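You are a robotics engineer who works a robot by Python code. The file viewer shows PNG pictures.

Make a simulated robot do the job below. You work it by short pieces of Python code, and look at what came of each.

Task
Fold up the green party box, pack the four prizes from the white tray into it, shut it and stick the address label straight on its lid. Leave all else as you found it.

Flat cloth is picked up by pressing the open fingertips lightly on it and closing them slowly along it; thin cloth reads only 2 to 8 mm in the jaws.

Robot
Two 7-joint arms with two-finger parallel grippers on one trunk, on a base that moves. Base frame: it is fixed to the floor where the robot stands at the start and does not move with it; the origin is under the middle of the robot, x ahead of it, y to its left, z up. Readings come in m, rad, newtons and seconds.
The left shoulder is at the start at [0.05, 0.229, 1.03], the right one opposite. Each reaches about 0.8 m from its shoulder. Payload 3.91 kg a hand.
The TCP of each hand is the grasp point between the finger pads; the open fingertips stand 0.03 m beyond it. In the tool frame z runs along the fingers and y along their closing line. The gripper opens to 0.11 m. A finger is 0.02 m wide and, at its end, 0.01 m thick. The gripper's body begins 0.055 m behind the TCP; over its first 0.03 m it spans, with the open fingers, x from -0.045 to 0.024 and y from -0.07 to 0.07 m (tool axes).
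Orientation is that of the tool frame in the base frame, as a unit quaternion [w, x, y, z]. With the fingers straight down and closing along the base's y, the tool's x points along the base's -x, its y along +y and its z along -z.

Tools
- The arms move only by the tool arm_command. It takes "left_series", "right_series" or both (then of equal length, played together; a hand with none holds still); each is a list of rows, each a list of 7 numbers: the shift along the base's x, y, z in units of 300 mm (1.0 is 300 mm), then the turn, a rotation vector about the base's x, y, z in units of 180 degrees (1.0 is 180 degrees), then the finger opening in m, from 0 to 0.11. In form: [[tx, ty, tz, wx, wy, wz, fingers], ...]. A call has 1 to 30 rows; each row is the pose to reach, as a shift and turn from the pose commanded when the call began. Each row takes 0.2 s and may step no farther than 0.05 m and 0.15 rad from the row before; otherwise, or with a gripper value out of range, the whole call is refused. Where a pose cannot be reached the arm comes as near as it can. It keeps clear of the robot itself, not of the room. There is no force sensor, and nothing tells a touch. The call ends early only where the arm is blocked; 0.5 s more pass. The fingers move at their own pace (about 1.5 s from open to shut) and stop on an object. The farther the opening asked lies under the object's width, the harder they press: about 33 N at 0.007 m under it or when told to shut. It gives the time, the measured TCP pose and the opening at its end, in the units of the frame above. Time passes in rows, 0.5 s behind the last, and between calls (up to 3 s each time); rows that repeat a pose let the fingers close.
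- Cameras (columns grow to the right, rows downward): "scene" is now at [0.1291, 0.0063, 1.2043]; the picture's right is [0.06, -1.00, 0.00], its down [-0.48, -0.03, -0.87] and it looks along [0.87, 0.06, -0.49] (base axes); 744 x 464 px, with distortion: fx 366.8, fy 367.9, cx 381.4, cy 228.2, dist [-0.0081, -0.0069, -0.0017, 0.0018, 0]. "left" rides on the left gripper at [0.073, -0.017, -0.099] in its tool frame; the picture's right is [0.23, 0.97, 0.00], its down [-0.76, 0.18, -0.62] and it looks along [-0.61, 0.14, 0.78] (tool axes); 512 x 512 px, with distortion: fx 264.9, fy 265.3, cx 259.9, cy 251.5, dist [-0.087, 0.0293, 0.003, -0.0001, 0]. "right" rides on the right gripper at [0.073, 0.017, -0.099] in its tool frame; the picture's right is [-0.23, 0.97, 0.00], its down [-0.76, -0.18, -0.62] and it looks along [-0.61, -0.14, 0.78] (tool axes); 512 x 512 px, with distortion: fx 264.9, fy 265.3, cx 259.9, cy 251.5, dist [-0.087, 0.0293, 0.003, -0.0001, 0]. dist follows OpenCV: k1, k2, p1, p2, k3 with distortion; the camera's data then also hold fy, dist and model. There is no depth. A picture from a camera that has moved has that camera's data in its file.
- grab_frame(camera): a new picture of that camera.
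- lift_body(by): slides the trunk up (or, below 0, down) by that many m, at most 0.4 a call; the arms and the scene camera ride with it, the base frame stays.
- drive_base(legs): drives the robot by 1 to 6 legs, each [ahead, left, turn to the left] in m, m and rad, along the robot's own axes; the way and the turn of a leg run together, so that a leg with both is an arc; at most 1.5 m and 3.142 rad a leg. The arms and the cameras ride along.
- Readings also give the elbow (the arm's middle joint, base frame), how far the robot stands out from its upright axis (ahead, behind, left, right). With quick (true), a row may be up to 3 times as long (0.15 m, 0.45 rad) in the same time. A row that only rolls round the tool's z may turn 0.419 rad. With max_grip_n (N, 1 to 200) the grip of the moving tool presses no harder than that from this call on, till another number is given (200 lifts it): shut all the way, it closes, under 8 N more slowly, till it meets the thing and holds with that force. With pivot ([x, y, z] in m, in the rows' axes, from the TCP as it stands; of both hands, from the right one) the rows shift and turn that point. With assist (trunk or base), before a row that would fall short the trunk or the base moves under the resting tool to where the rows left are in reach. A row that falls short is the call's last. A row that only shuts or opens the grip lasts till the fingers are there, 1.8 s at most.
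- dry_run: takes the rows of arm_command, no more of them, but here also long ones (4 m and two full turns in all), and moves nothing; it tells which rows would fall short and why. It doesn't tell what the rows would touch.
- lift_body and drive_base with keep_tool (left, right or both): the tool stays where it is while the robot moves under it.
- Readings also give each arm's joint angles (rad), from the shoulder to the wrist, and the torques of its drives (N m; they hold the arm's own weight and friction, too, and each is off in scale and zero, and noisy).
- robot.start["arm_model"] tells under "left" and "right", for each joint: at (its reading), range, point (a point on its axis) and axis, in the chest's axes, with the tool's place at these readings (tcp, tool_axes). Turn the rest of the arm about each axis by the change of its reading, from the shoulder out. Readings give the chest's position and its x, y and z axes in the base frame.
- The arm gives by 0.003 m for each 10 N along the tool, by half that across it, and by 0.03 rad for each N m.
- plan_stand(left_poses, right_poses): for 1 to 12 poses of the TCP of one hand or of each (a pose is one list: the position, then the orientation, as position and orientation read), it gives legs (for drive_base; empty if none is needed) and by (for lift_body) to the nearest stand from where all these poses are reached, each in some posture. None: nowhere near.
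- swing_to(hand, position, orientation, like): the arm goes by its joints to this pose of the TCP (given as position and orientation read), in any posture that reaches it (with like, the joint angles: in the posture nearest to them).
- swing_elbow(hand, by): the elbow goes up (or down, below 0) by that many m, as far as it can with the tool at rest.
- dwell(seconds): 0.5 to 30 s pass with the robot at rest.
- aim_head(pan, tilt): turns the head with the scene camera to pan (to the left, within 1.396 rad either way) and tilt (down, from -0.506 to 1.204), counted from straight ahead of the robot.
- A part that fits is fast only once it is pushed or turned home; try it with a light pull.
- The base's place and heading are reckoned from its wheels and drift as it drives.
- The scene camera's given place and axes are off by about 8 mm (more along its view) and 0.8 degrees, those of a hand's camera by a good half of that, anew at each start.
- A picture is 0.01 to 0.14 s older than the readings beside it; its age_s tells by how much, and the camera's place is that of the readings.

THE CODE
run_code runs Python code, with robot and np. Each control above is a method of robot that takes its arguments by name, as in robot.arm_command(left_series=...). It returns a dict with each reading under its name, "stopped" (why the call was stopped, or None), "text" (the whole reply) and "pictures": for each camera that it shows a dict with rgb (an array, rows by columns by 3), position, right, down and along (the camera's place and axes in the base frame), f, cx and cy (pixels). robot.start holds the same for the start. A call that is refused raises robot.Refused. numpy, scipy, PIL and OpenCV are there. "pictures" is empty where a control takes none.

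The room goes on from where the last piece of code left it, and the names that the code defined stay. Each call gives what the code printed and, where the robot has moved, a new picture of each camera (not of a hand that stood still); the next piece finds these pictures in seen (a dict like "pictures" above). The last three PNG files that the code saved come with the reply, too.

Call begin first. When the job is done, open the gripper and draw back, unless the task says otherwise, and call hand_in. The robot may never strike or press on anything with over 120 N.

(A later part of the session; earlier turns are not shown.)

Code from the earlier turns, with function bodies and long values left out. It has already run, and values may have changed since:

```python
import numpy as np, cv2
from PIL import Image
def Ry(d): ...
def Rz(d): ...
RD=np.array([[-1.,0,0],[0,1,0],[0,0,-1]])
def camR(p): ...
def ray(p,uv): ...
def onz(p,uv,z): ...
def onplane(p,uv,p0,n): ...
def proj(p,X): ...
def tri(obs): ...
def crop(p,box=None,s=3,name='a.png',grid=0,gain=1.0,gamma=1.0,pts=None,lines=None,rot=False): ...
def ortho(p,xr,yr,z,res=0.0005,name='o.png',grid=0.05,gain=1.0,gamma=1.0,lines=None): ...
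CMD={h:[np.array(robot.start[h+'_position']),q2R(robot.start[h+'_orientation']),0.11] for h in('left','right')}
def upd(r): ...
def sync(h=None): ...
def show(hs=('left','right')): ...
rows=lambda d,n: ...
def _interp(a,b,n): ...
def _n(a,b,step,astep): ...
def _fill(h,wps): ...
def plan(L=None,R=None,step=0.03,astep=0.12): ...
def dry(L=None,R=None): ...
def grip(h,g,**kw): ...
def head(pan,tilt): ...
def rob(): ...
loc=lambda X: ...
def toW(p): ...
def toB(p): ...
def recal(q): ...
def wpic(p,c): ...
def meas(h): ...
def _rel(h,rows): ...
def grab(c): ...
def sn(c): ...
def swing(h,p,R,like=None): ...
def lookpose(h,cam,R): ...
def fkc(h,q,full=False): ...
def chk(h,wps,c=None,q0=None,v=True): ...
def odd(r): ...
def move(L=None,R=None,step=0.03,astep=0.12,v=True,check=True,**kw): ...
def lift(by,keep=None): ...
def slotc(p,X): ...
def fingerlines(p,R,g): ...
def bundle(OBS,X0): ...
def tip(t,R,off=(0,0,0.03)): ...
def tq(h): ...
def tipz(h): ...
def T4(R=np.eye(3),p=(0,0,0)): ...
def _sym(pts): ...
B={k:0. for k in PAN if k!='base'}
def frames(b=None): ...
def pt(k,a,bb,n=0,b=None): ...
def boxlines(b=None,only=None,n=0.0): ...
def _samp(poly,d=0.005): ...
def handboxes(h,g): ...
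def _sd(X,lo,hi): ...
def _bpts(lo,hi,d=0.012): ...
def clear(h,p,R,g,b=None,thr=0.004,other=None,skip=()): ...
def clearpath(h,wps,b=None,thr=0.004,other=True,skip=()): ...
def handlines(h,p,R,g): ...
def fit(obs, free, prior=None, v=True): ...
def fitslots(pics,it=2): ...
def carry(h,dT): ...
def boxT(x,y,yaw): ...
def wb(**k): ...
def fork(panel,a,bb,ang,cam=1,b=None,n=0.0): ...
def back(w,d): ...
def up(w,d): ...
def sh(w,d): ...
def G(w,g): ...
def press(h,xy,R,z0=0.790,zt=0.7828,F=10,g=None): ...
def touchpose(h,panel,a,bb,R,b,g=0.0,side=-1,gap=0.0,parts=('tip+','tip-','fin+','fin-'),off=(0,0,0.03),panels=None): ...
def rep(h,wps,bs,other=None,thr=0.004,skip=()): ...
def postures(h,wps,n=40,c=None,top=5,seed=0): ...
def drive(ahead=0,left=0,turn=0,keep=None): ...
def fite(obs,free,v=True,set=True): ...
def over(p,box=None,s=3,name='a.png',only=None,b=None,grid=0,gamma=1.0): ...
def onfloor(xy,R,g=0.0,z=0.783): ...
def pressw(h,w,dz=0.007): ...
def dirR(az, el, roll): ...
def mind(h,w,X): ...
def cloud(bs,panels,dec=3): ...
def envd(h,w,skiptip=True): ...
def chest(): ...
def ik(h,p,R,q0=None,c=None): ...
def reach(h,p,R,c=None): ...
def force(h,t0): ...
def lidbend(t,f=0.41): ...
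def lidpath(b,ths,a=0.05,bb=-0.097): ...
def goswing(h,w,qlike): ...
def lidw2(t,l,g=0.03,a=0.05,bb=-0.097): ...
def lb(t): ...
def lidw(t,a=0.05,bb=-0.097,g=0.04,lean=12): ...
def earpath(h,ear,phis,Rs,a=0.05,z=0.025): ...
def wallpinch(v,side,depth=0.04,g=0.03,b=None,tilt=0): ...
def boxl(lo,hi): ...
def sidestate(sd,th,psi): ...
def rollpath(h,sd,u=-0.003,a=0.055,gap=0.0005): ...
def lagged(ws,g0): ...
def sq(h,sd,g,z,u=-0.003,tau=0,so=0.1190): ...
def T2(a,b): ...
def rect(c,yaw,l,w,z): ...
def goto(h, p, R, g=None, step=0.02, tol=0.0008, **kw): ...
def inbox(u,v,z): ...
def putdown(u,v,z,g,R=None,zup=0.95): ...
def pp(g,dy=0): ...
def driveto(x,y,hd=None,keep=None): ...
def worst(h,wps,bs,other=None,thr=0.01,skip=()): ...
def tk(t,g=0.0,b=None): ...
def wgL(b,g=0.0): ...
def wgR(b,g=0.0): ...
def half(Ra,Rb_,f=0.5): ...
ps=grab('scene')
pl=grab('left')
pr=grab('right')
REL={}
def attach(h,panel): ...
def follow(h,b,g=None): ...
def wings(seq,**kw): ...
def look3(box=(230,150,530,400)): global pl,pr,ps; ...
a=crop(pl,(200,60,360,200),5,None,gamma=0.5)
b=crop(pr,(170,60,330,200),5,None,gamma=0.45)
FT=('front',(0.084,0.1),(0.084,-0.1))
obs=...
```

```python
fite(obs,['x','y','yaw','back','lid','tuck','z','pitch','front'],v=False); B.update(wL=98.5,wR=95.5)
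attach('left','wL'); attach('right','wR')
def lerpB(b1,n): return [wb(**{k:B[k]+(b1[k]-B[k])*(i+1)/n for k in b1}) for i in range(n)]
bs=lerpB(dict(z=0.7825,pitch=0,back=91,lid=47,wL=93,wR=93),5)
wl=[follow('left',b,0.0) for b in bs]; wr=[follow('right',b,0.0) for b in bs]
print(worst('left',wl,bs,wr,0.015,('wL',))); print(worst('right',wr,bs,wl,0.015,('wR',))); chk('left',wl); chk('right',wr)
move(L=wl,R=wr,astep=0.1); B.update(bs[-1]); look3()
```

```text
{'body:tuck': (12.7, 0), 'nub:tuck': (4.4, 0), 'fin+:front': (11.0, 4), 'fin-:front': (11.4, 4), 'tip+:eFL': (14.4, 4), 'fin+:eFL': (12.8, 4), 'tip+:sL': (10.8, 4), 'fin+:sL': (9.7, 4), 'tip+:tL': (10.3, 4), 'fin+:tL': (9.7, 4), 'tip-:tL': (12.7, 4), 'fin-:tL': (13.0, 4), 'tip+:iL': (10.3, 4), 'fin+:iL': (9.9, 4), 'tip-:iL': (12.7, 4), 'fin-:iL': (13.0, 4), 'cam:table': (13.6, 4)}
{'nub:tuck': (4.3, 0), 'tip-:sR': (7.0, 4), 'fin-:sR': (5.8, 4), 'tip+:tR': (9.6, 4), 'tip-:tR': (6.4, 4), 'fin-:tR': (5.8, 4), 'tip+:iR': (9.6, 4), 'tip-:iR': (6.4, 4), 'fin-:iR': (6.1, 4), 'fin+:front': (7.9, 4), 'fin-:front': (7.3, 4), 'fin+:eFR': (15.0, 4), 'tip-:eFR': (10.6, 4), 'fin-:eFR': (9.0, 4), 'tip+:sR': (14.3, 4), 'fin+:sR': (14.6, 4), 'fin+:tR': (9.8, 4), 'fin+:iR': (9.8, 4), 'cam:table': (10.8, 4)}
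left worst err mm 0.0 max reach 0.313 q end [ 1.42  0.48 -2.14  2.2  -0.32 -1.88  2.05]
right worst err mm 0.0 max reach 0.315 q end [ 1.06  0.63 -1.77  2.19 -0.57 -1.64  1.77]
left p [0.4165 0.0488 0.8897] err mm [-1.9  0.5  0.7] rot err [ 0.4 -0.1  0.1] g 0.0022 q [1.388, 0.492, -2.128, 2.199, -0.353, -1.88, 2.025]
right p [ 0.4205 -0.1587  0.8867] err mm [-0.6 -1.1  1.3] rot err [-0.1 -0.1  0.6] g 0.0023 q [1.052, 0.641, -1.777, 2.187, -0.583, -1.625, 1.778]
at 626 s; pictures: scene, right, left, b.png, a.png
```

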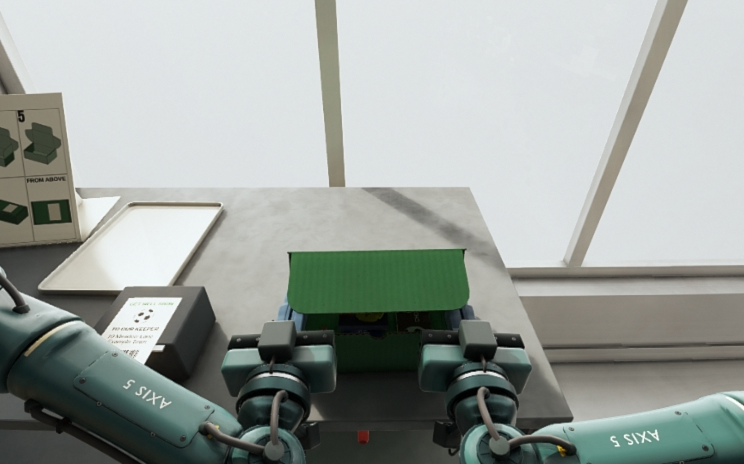

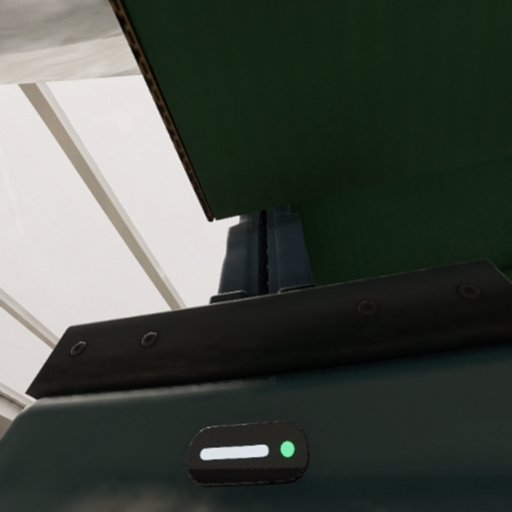

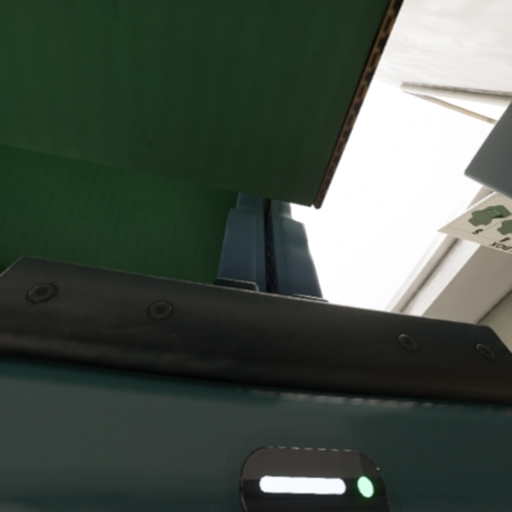

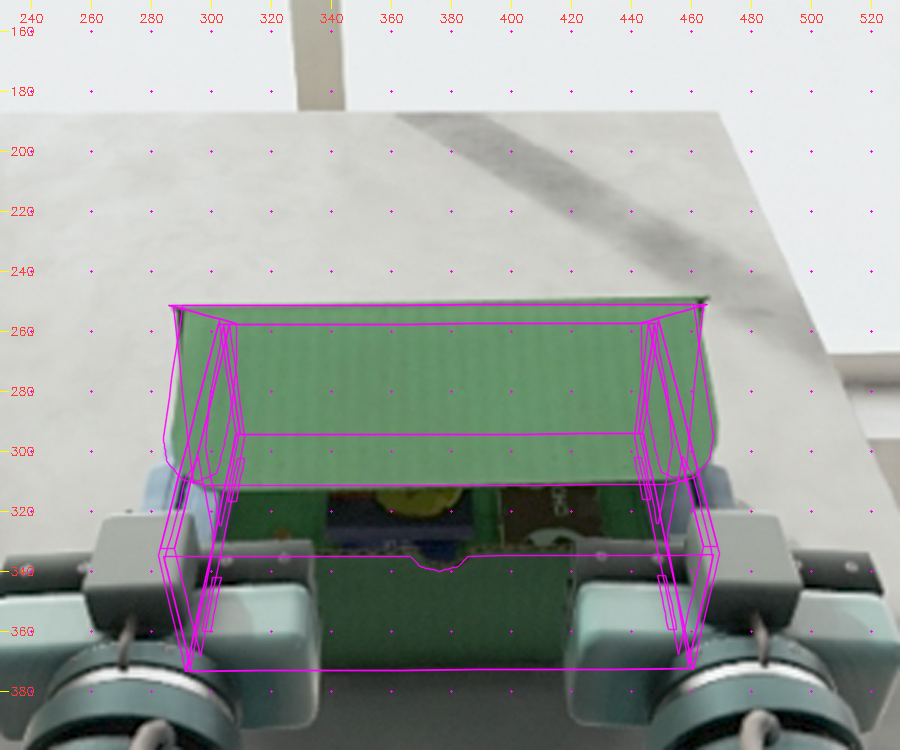

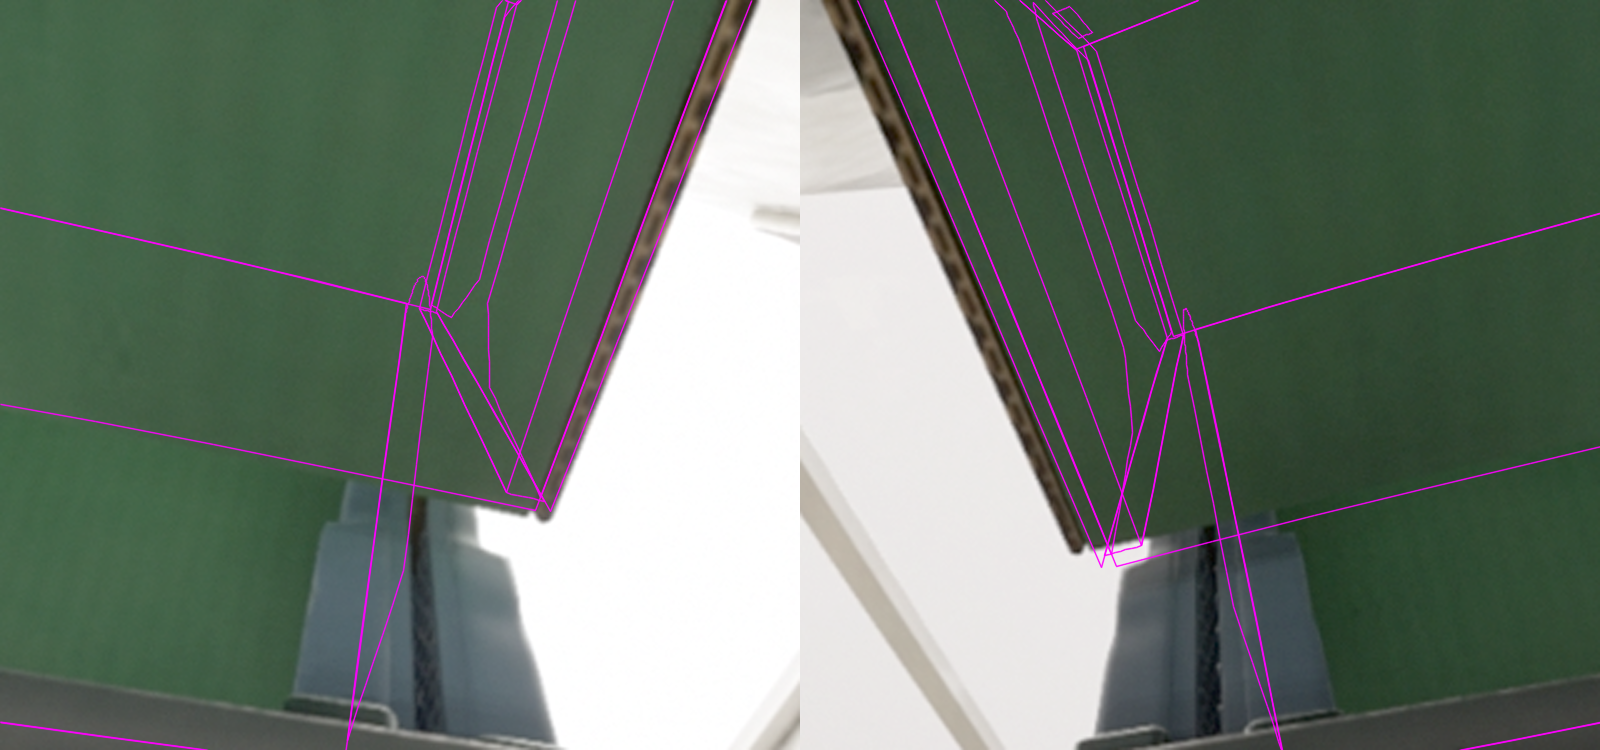

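```python
B.update(yaw=0.9,y=-0.0548)
def strad(phi,g=0.10,v=-0.048,gap=0.0,lift_=0.0,b=None):
    b=b or B; Fb=frames(b)['base']; H=np.linalg.inv(Fb)@np.r_[pt('back',0.0825,0,0,b),1]
    ph=np.radians(phi); ga=ph+np.arcsin((0.012*np.cos(ph)+0.00125*(1-np.sin(ph)))/g)
    c=np.array([-np.cos(ga),0,np.sin(ga)]); x=np.array([np.sin(ga),0,np.cos(ga)]); z=np.array([0,1.,0])
    Pr=np.array([H[0]+0.00125+gap,v,H[2]-0.012])+0.0115*x; t=Pr+c*g/2+np.array([np.sin(ph),0,np.cos(ph)])*(lift_-gap*np.sin(ph))
    R=Fb[:3,:3]@np.column_stack([x,np.cross(z,x),z])
    return (tip((Fb@np.r_[t,1])[:3],R),R,g)
s0=strad(42); print(s0[0],clear('right',*s0,thr=0.012,other=tuple(CMD['left'])))
cur=tuple(CMD['right'])
wr=[G(back(cur,0.065),0.02),(cur[0]+[-0.065,-0.05,0.05],half(cur[1],s0[1],0.12),0.02),(np.array([0.40,-0.27,0.98]),half(cur[1],s0[1],0.55),0.1),sh(strad(42,gap=0.006,lift_=0.03),(0,-0.09,0)),strad(42,gap=0.006,lift_=0.03)]
o=chk('right',wr+[strad(p) for p in (42,30,20,10,0)]); Q=np.array([x[2] for x in o]); print(Q.min(0).round(2),Q.max(0).round(2)); clearpath('right',wr,thr=0.012,skip=('wR',))
for p in (30,15,0): print(p,clear('right',*strad(p),wb(lid=89-p,tuck=100),thr=0.012))
```

```text
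[ 0.5324 -0.132   0.8976] {'tip+:back': 1.1, 'fin+:back': -0.4, 'fin+:eBR': -0.3, 'tip+:lid': 8.2, 'fin+:lid': 8.2, 'tip-:lid': 1.3, 'fin-:lid': -0.2, 'fin-:wR': -0.2, 'fin+:sR': -2.1, 'fin+:tR': 8.9, 'fin+:iR': 1.0}
right worst err mm 0.1 max reach 0.589 q end [ 1.43  0.51 -2.12  1.04 -2.64 -1.19  1.05]
[ 0.98  0.38 -2.26  0.67 -2.64 -1.82  1.05] [ 1.54  1.22 -1.79  2.44 -0.61 -1.16  1.93]
right clear: {'fin+:front': (8.4, 0.02), 'fin-:front': (7.1, 0.02), 'tip-:eFR': (10.3, 0.02), 'fin-:eFR': (9.0, 0.02), 'tip-:sR': (6.6, 0.02), 'fin-:sR': (6.2, 0.02), 'tip-:tR': (6.6, 0.02), 'fin-:tR': (6.3, 0.02), 'tip-:iR': (6.9, 0.02), 'fin-:iR': (6.6, 0.02), 'tip+:front': (9.9, 0.06), 'tip-:front': (8.6, 0.06), 'tip+:tuck': (-2.8, 0.28)}
30 {'tip+:back': 1.1, 'fin+:back': -0.4, 'fin+:eBR': -0.3, 'tip+:lid': 6.6, 'fin+:lid': 6.6, 'tip-:lid': 1.5, 'fin-:lid': -0.2, 'fin+:wR': 11.2, 'fin-:wR': -0.2, 'fin+:sR': -2.4, 'fin+:tR': 7.4, 'fin+:iR': 1.0}
15 {'tip+:back': 1.0, 'fin+:back': -0.4, 'fin+:eBR': -0.3, 'tip+:lid': 4.2, 'fin+:lid': 4.2, 'tip-:lid': 1.3, 'fin-:lid': -0.2, 'fin+:wR': 8.7, 'fin-:wR': -0.2, 'fin+:sR': -2.7, 'fin+:tR': 4.9, 'fin+:iR': 1.0}
0 {'tip+:back': 0.2, 'fin+:back': -0.4, 'fin-:eFR': 4.4, 'fin+:eBR': -0.4, 'tip+:lid': 1.3, 'fin+:lid': 1.3, 'tip-:lid': 1.5, 'fin-:lid': -0.2, 'fin+:wR': 5.8, 'fin-:wR': -0.2, 'fin+:sR': -2.7, 'fin-:sR': -0.7, 'fin+:tR': 2.0, 'fin-:tR': -0.7, 'fin+:iR': 0.9, 'fin-:iR': -0.6}
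at 626 s; pictures: none, as the robot has not moved
```

```python
wr=[G(back(cur,0.07),0.02),(cur[0]+[-0.07,-0.08,0.015],half(cur[1],s0[1],0.10),0.02),(np.array([0.39,-0.29,0.97]),half(cur[1],s0[1],0.5),0.1),sh(strad(42,gap=0.008,lift_=0.025),(-0.01,-0.10,0))]
o=chk('right',wr+[strad(p) for p in (42,30,20,10,0)]); Q=np.array([x[2] for x in o]); print(Q.min(0).round(2),Q.max(0).round(2)); clearpath('right',wr,thr=0.012,skip=('wR',))
grip('right',0.02)
move(R=wr[:1],step=0.012)
ps=grab('scene'); over(ps,(230,150,530,400),3,'b.png',gamma=0.6)
```

```text
right worst err mm 0.1 max reach 0.582 q end [ 1.41  0.52 -2.08  1.04 -2.68 -1.18  1.07]
[ 0.98  0.45 -2.23  0.76 -2.68 -1.83  1.07] [ 1.5   1.28 -1.8   2.4  -0.62 -1.18  1.95]
right clear: {'fin+:front': (8.4, 0.03), 'fin-:front': (7.1, 0.03), 'tip-:eFR': (10.3, 0.03), 'fin-:eFR': (9.0, 0.03), 'tip-:sR': (6.6, 0.03), 'fin-:sR': (6.3, 0.03), 'tip-:tR': (6.6, 0.03), 'fin-:tR': (6.3, 0.03), 'tip-:iR': (7.0, 0.03), 'fin-:iR': (6.6, 0.03), 'tip+:front': (9.9, 0.08), 'tip-:front': (8.6, 0.05)}
right p [ 0.421  -0.1578  0.8845] err mm [-0.1 -0.3 -0.9] rot err [-0.1 -0.2  0.1] g 0.02 q [1.049, 0.635, -1.775, 2.183, -0.583, -1.634, 1.778]
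right p [ 0.3497 -0.1574  0.8884] err mm [-1.5 -0.9 -0.9] rot err [-0.  0.  0.] g 0.02 q [0.925, 0.63, -1.812, 2.36, -0.744, -1.805, 1.67]
at 628 s; pictures: scene, right, b.png
```

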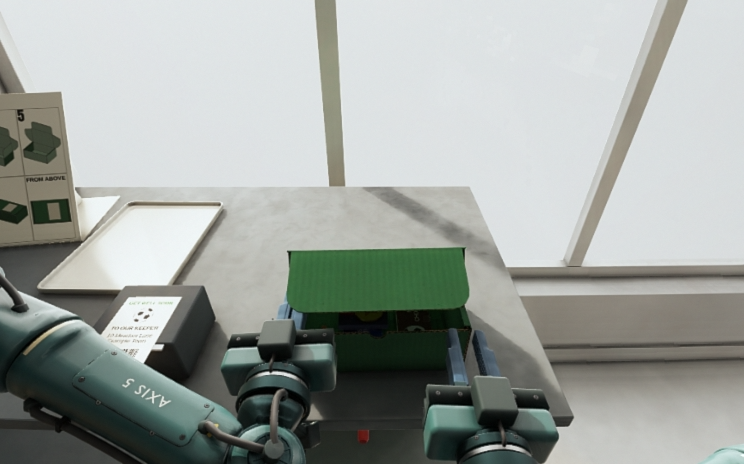

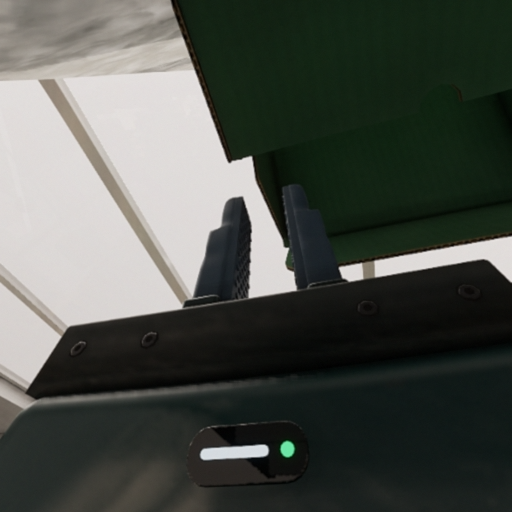

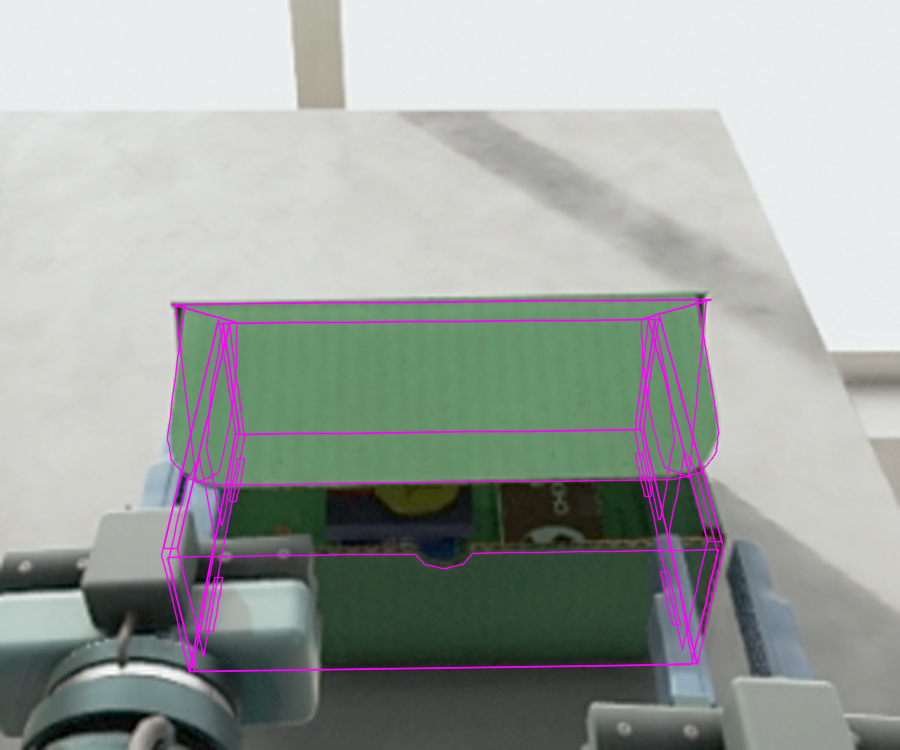

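```python
move(R=wr[1:],step=0.025)
pr=grab('right'); over(pr,(60,0,460,300),3.5,'a.png',gamma=0.5,grid=20)
```

```text
right p [ 0.5426 -0.2328  0.913 ] err mm [-0.9 -1.1  0.8] rot err [-0.1 -0.2  0.2] g 0.0998 q [1.454, 0.562, -2.119, 0.764, -2.698, -1.484, 1.909]
at 634 s; pictures: scene, right, a.png
```

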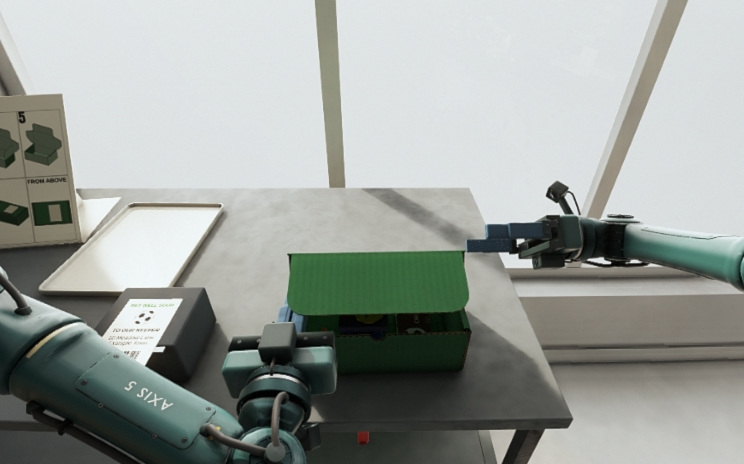

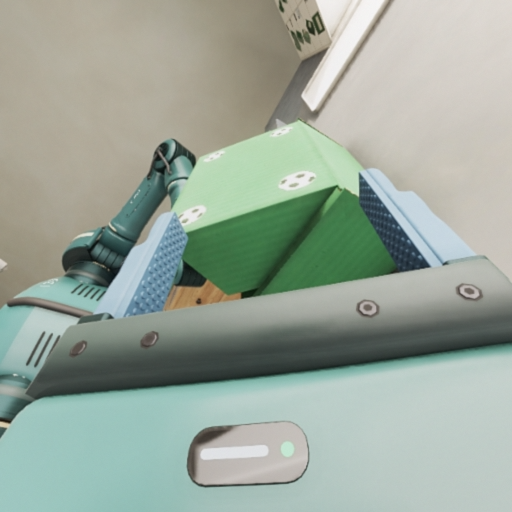

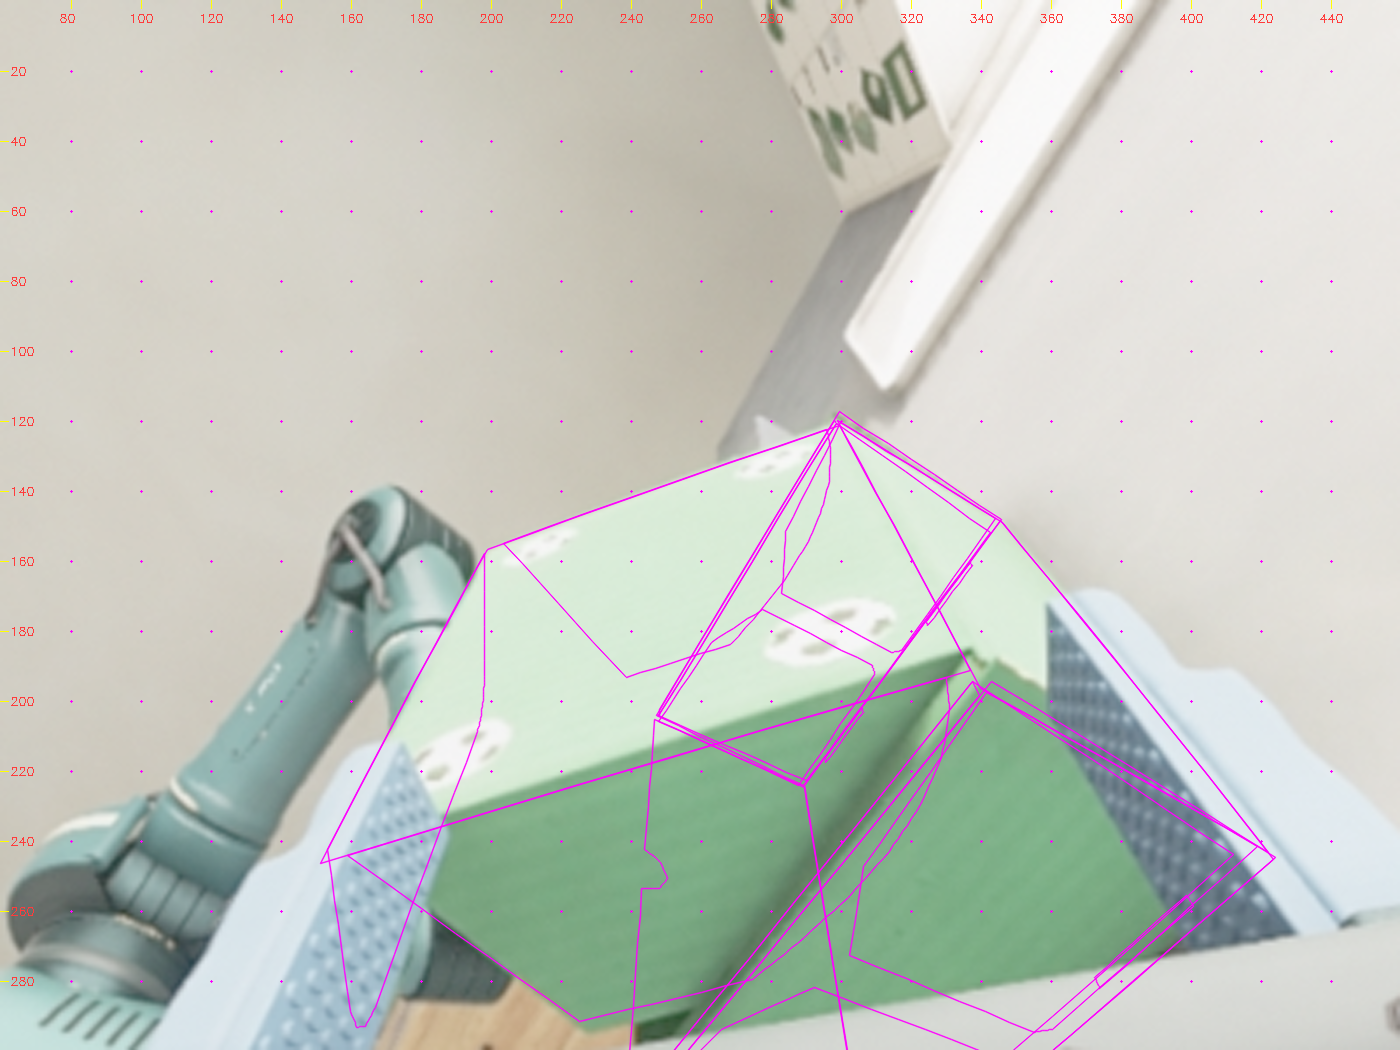

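```python
ps=grab('scene'); pl=grab('left'); crop(ps,(270,230,490,390),6,'b.png',gamma=0.6,grid=10)
LR=('lid',(0,-0.1077),(0.15,-0.1077),-0.0012); LL=('lid',(0,0.1077),(0.15,0.1077),-0.0012)
obs=[(pr,('lid',0,-0.1065,-0.0012),(337,185.5)),(pr,LR,(187,233)),(pr,LL,(290,124)),(pr,('lid',0.15,0.1065,-0.0012),(198,157)),
 (pr,('sR',0.084,0.0775,-0.0012),(344,188)),(pr,('sR',(0.084,0.0775),(0.084,-0.0775),-0.0012),(255,294)),
 (ps,('lid',0.15,0.1065,-0.001),(287,253.5)),(ps,('lid',0.15,-0.1065,-0.001),(465,251)),
 (ps,FT,(355,335.5)),(ps,FT,(450,333.3)),(ps,('front',(0,0.1),(0,-0.1),-0.0015),(340,373.5)),(ps,('front',(0,0.1),(0,-0.1),-0.0015),(455,371.5)),
 (pl,('sL',0.084,0.0775,-0.0012),(319,208)),(pl,FT,(240,193)),(pl,FT,(10,146))]
fite(obs,['x','y','yaw','back','lid','z','pitch','roll'])
over(ps,(230,150,530,400),3,'c.png',gamma=0.6); over(pr,(60,0,460,300),3,'a.png',gamma=0.5);
```

```text
{'x': 0.4835, 'y': -0.0548, 'yaw': 1.4663, 'back': 92.2137, 'lid': 46.1895, 'z': 0.7829, 'pitch': -0.1101, 'roll': -0.367} res [-0.5  0.3 -0.3 -0.7  0.9 -0.4 -0.3  0.   2.9 -0.4  0.7  0.4 -0.4 -0.9 -1.1  0.6 -0.5  0.3  0.3  0.6 -1.1]
at 634 s; pictures: b.png, c.png, a.png
```

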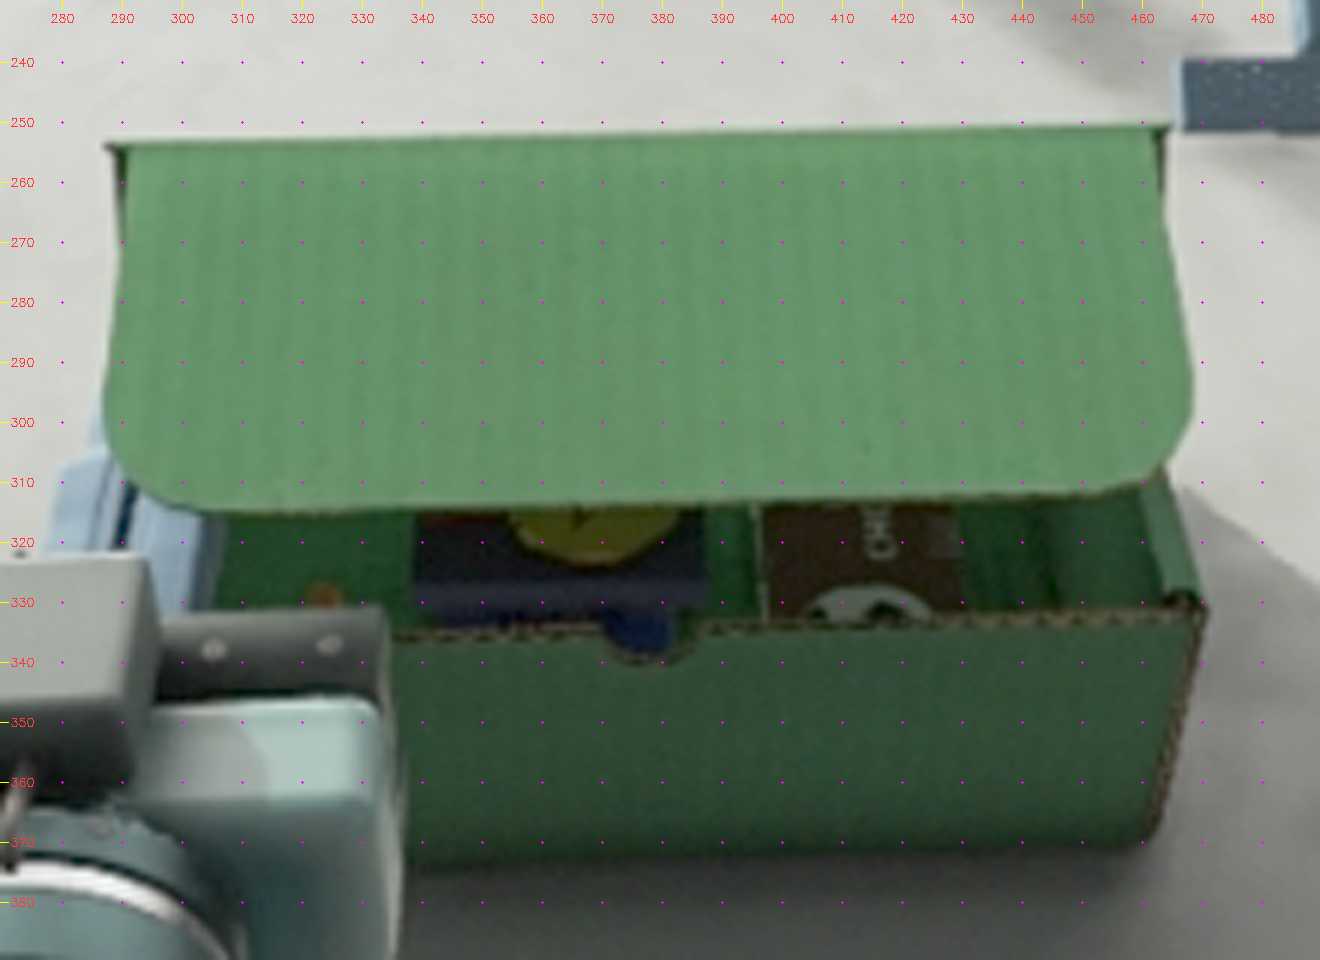

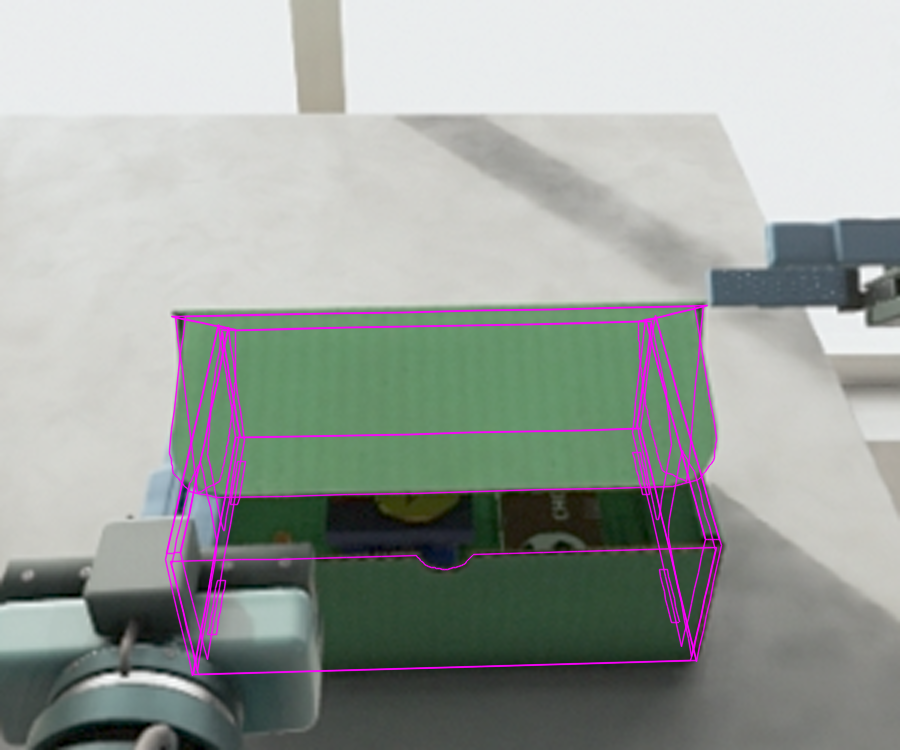

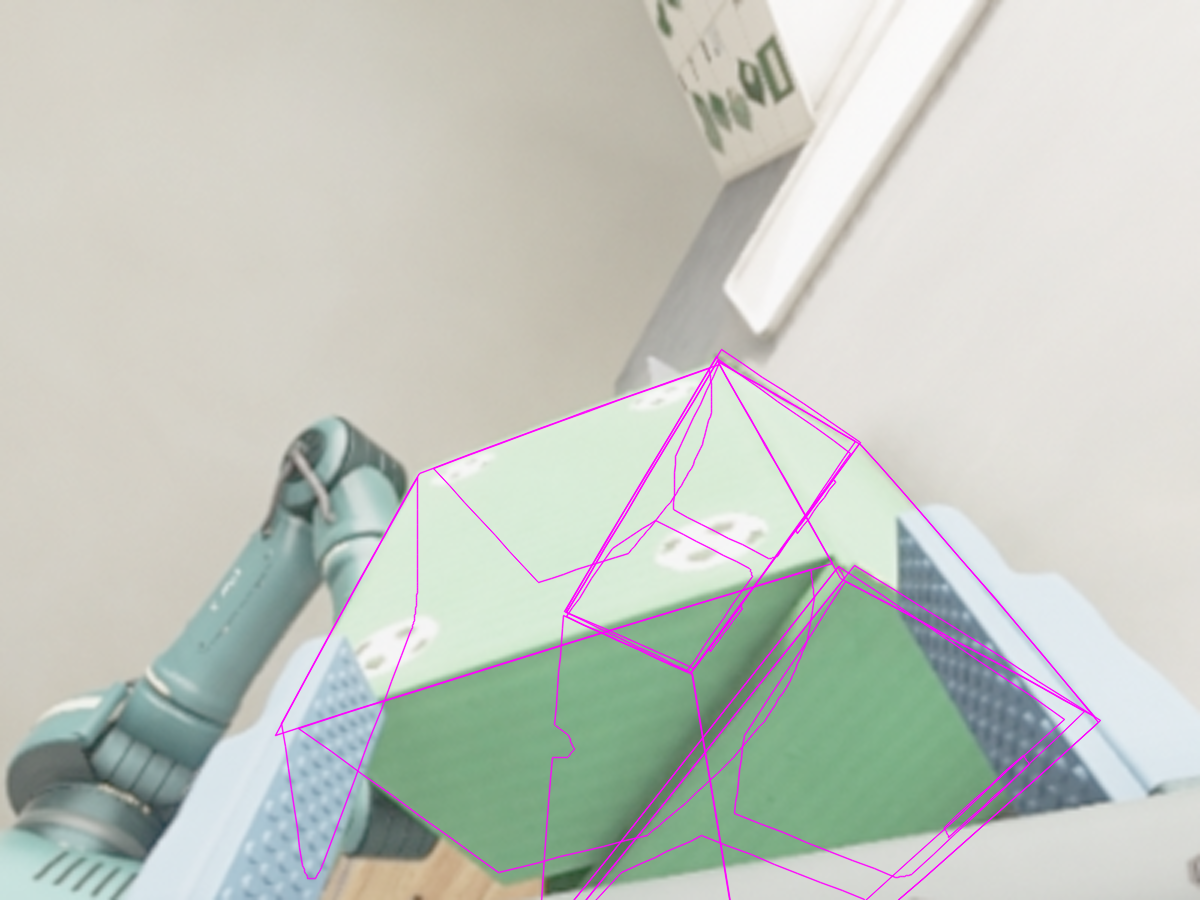

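```python
B.update(roll=0,pitch=0,z=0.7827,back=92.2,lid=46.2,wL=91.5,wR=89)
s1=strad(41.6,gap=0.013,lift_=0.012); s2=strad(41.6,gap=0.0045,lift_=0.0)
wr=[back(s1,0.09),s1,s2]; clearpath('right',wr[:2],thr=0.006); print(clear('right',*s2,thr=0.003)); chk('right',wr)
move(R=wr[:2],step=0.015,v=False); goto('right',*s2,step=0.005)
pr=grab('right'); over(pr,(60,0,460,300),3,'a.png',gamma=0.5);
```

```text
right clear: {}
{'tip+:back': 2.9, 'fin+:back': 1.8, 'fin+:eBR': 1.9, 'tip-:lid': 1.5, 'fin-:lid': -0.2, 'fin-:wR': -0.1, 'fin+:sR': -1.3, 'fin+:iR': 1.9}
right worst err mm 0.0 max reach 0.592 q end [ 1.44  0.45 -2.09  0.9  -2.67 -1.25  1.84]
right tip [ 0.5349 -0.1016  0.8949] err [-0.7 -0.1 -0.4] g 0.0998
at 637 s; pictures: scene, right, a.png
```

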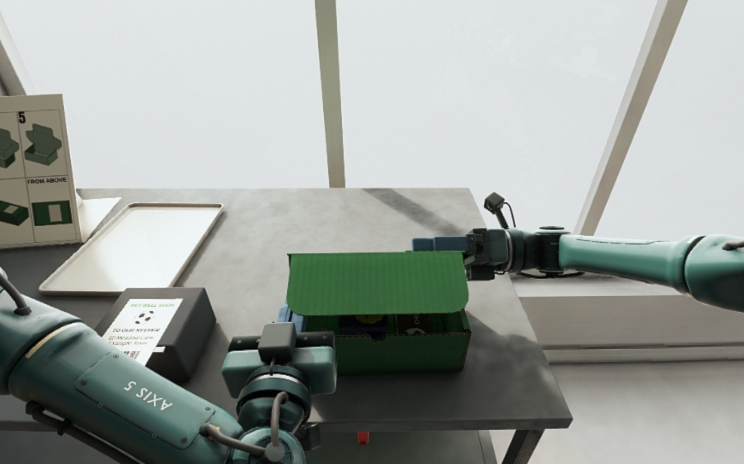

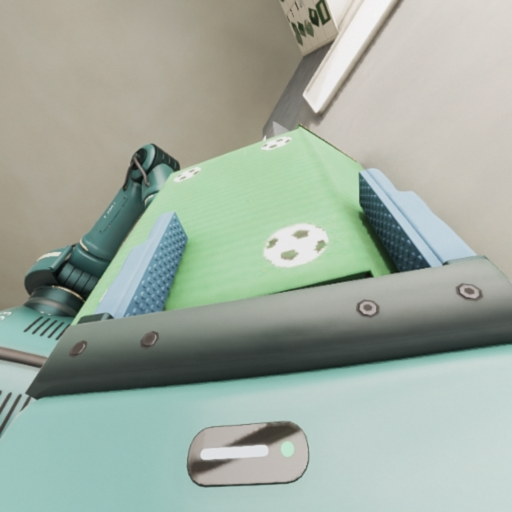

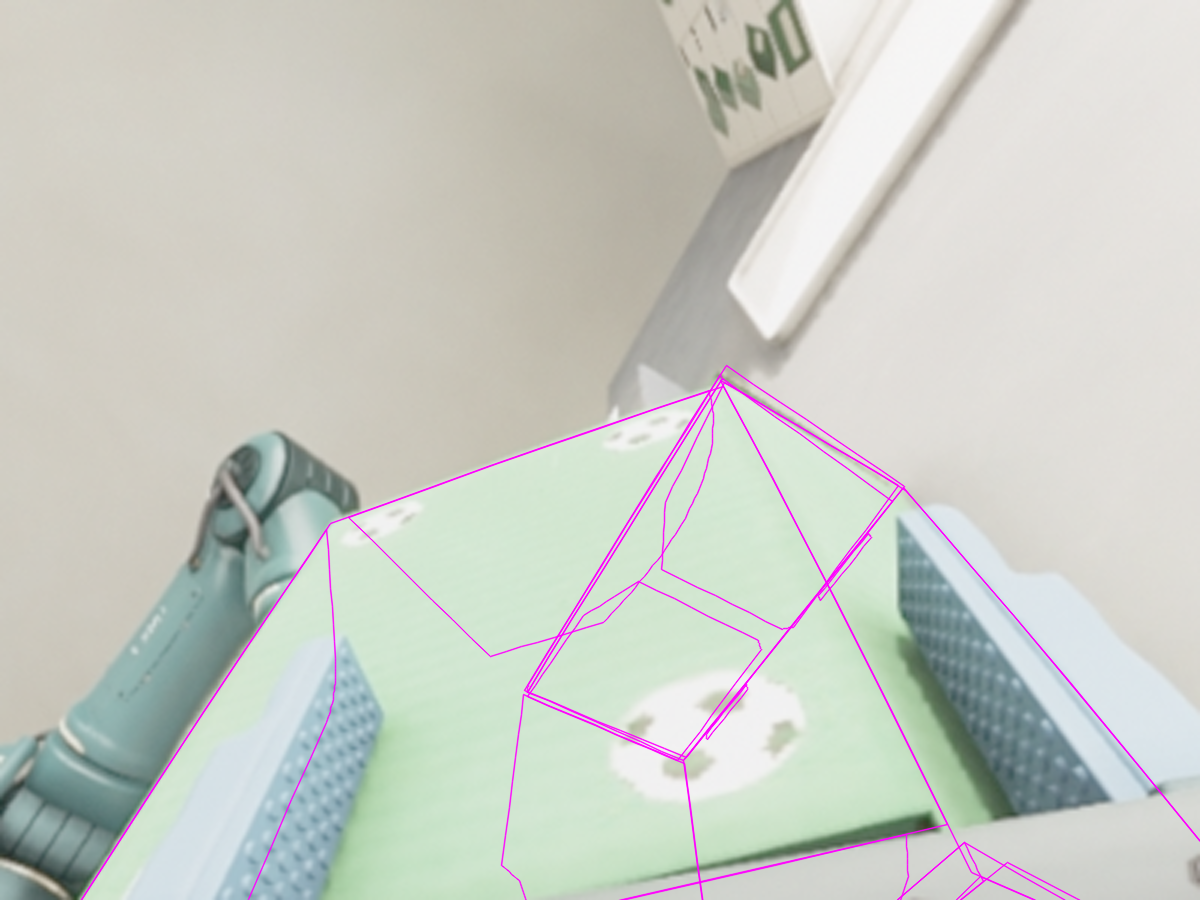

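```python
cur=tuple(CMD['left'])
grip('left',0.02); move(L=[G(back(cur,0.07),0.02)],step=0.012)
SEQ=[(41.6,62,20),(41.6,70,20),(41.6,78,18),(41,86,15),(39,94,12),(37,101,8),(35,106,6),(32,107,5),(29,107,5),(26,107,5)]
def st(phi,th,**k): return wb(lid=180-B['back']-phi,tuck=th,**k)
def pushp(phi,th,el,gap=0.0,az=-15,a=0.044,v=-0.07,**k): return touchpose('left','tuck',a,v,Rz(az)@Ry(-(90-el))@RD,st(phi,th,**k),0.0,-1,gap)
wl=[pushp(*s) for s in SEQ]; bs=[st(s[0],s[1]) for s in SEQ]; wr=[strad(s[0],gap=0.0045) for s in SEQ]
print(worst('left',wl,bs,wr,0.02,('tuck',)))
app=[(np.array([0.32,0.04,0.94]),half(cur[1],wl[0][1]),0.0),sh(wl[0],(-0.04,0.02,0.03)),pushp(41.6,62,20,gap=0.006)]
o=chk('left',app+wl); Q=np.array([x[2] for x in o]); print(Q.min(0).round(2),Q.max(0).round(2)); clearpath('left',app,thr=0.012)
ps=grab('scene'); over(ps,(230,150,530,400),3,'c.png',gamma=0.6);
```

```text
left p [0.4159 0.0506 0.8908] err mm [-2.5  2.3  1.8] rot err [0.1 0.1 0.1] g 0.0199 q [1.382, 0.494, -2.129, 2.196, -0.358, -1.876, 2.032]
left p [0.3489 0.0469 0.8931] err mm [0.4 2.  0.5] rot err [ 0.1 -0.1 -0. ] g 0.0199 q [1.11, 0.532, -1.983, 2.356, -0.623, -2.012, 1.763]
{'tip+:front': (11.4, 9), 'tip-:front': (11.1, 9), 'fin+:front': (16.5, 9), 'fin-:front': (19.9, 9)}
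left worst err mm 22.8 max reach 0.356 q end [ 1.09  0.2  -1.81  2.03 -0.48 -1.65  1.65]
[ 1.09  0.14 -1.94  2.03 -0.53 -2.    1.4 ] [ 1.23  0.56 -1.45  2.51  0.06 -1.65  1.7 ]
left clear: {'tip+:tuck': (7.2, 1.0), 'tip-:tuck': (8.0, 1.0)}
at 639 s; pictures: scene, left, c.png
```

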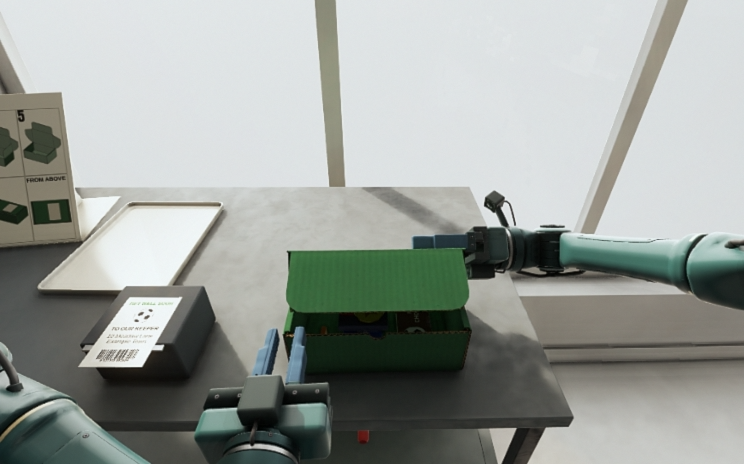

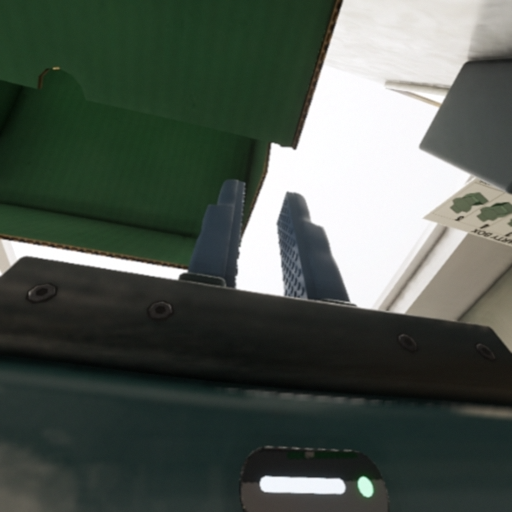

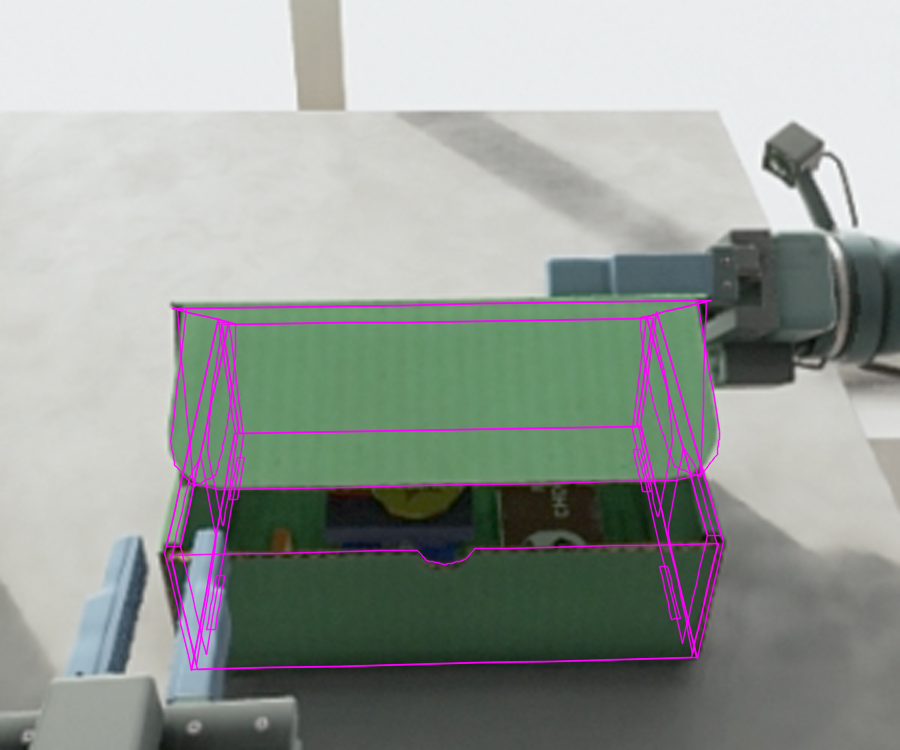

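```python
def Rp(az,el): return Rz(az)@Ry(-(90-el))@RD
SEQ=[(41.6,62,28),(41.6,70,26),(41.6,78,22),(41,86,18),(39,94,13),(37,101,9),(35,106,6),(32,107,5),(29,107,5),(26,107,5)]
AZ=-32
wl=[pushp(*s,az=AZ) for s in SEQ]; bs=[st(s[0],s[1]) for s in SEQ]; wr=[strad(s[0],gap=0.0045) for s in SEQ]
print(worst('left',wl,bs,wr,0.02,('tuck',)))
app=[(np.array([0.338,0.05,0.90]),Rp(-22,10),0.0),(np.array([0.335,0.04,0.975]),Rp(-32,28),0.0),sh(wl[0],(-0.025,0.0,0.025)),pushp(41.6,62,28,gap=0.006,az=AZ)]
o=chk('left',app+wl); Q=np.array([x[2] for x in o]); print(Q.min(0).round(2),Q.max(0).round(2)); clearpath('left',app,thr=0.015)
```

```text
{'tip+:front': (11.6, 9), 'tip-:front': (11.5, 9), 'fin+:front': (14.2, 9)}
left worst err mm 41.1 max reach 0.332 q end [ 1.25  0.38 -1.94  2.13 -0.49 -1.31  1.78]
[ 1.15  0.34 -2.14  2.13 -0.62 -1.89  1.3 ] [ 1.7   1.   -1.6   2.51  0.59 -0.95  1.82]
left clear: {'tip+:tuck': (6.6, 0.32), 'tip-:tuck': (8.9, 0.29)}
at 639 s; pictures: none, as the robot has not moved
```

```python
app=[(np.array([0.345,-0.02,0.895]),Rp(-10,5),0.0),(np.array([0.322,-0.11,0.905]),Rp(-22,12),0.0),(np.array([0.32,-0.115,0.975]),Rp(-28,26),0.0),sh(wl[0],(-0.015,0.0,0.015)),pushp(41.6,62,28,gap=0.006,az=AZ)]
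o=chk('left',app+wl); Q=np.array([x[2] for x in o]); print(Q.min(0).round(2),Q.max(0).round(2)); clearpath('left',app,thr=0.015)
if max(x[0] for x in o)<0.001:
    move(L=app,step=0.02,max_grip_n=30); pl=grab('left'); over(pl,(0,0,512,300),3,'a.png',gamma=0.5,grid=20)
```

```text
left worst err mm 0.0 max reach 0.332 q end [ 1.    0.44 -1.7   2.13 -0.55 -1.19  1.56]
[ 1.    0.22 -1.98  2.13 -0.61 -1.96  1.29] [ 1.34  0.49 -1.42  2.38  0.4  -1.19  1.75]
left clear: {'tip+:tuck': (7.1, 1.0), 'tip-:tuck': (9.0, 1.0)}
left p [ 0.3753 -0.1105  0.981 ] err mm [-1.4  2.4  2.5] rot err [ 0.1 -0.3 -0.1] g 0.0 q [1.154, 0.328, -1.283, 2.265, 0.328, -1.508, 1.122]
at 643 s; pictures: scene, left, a.png
```

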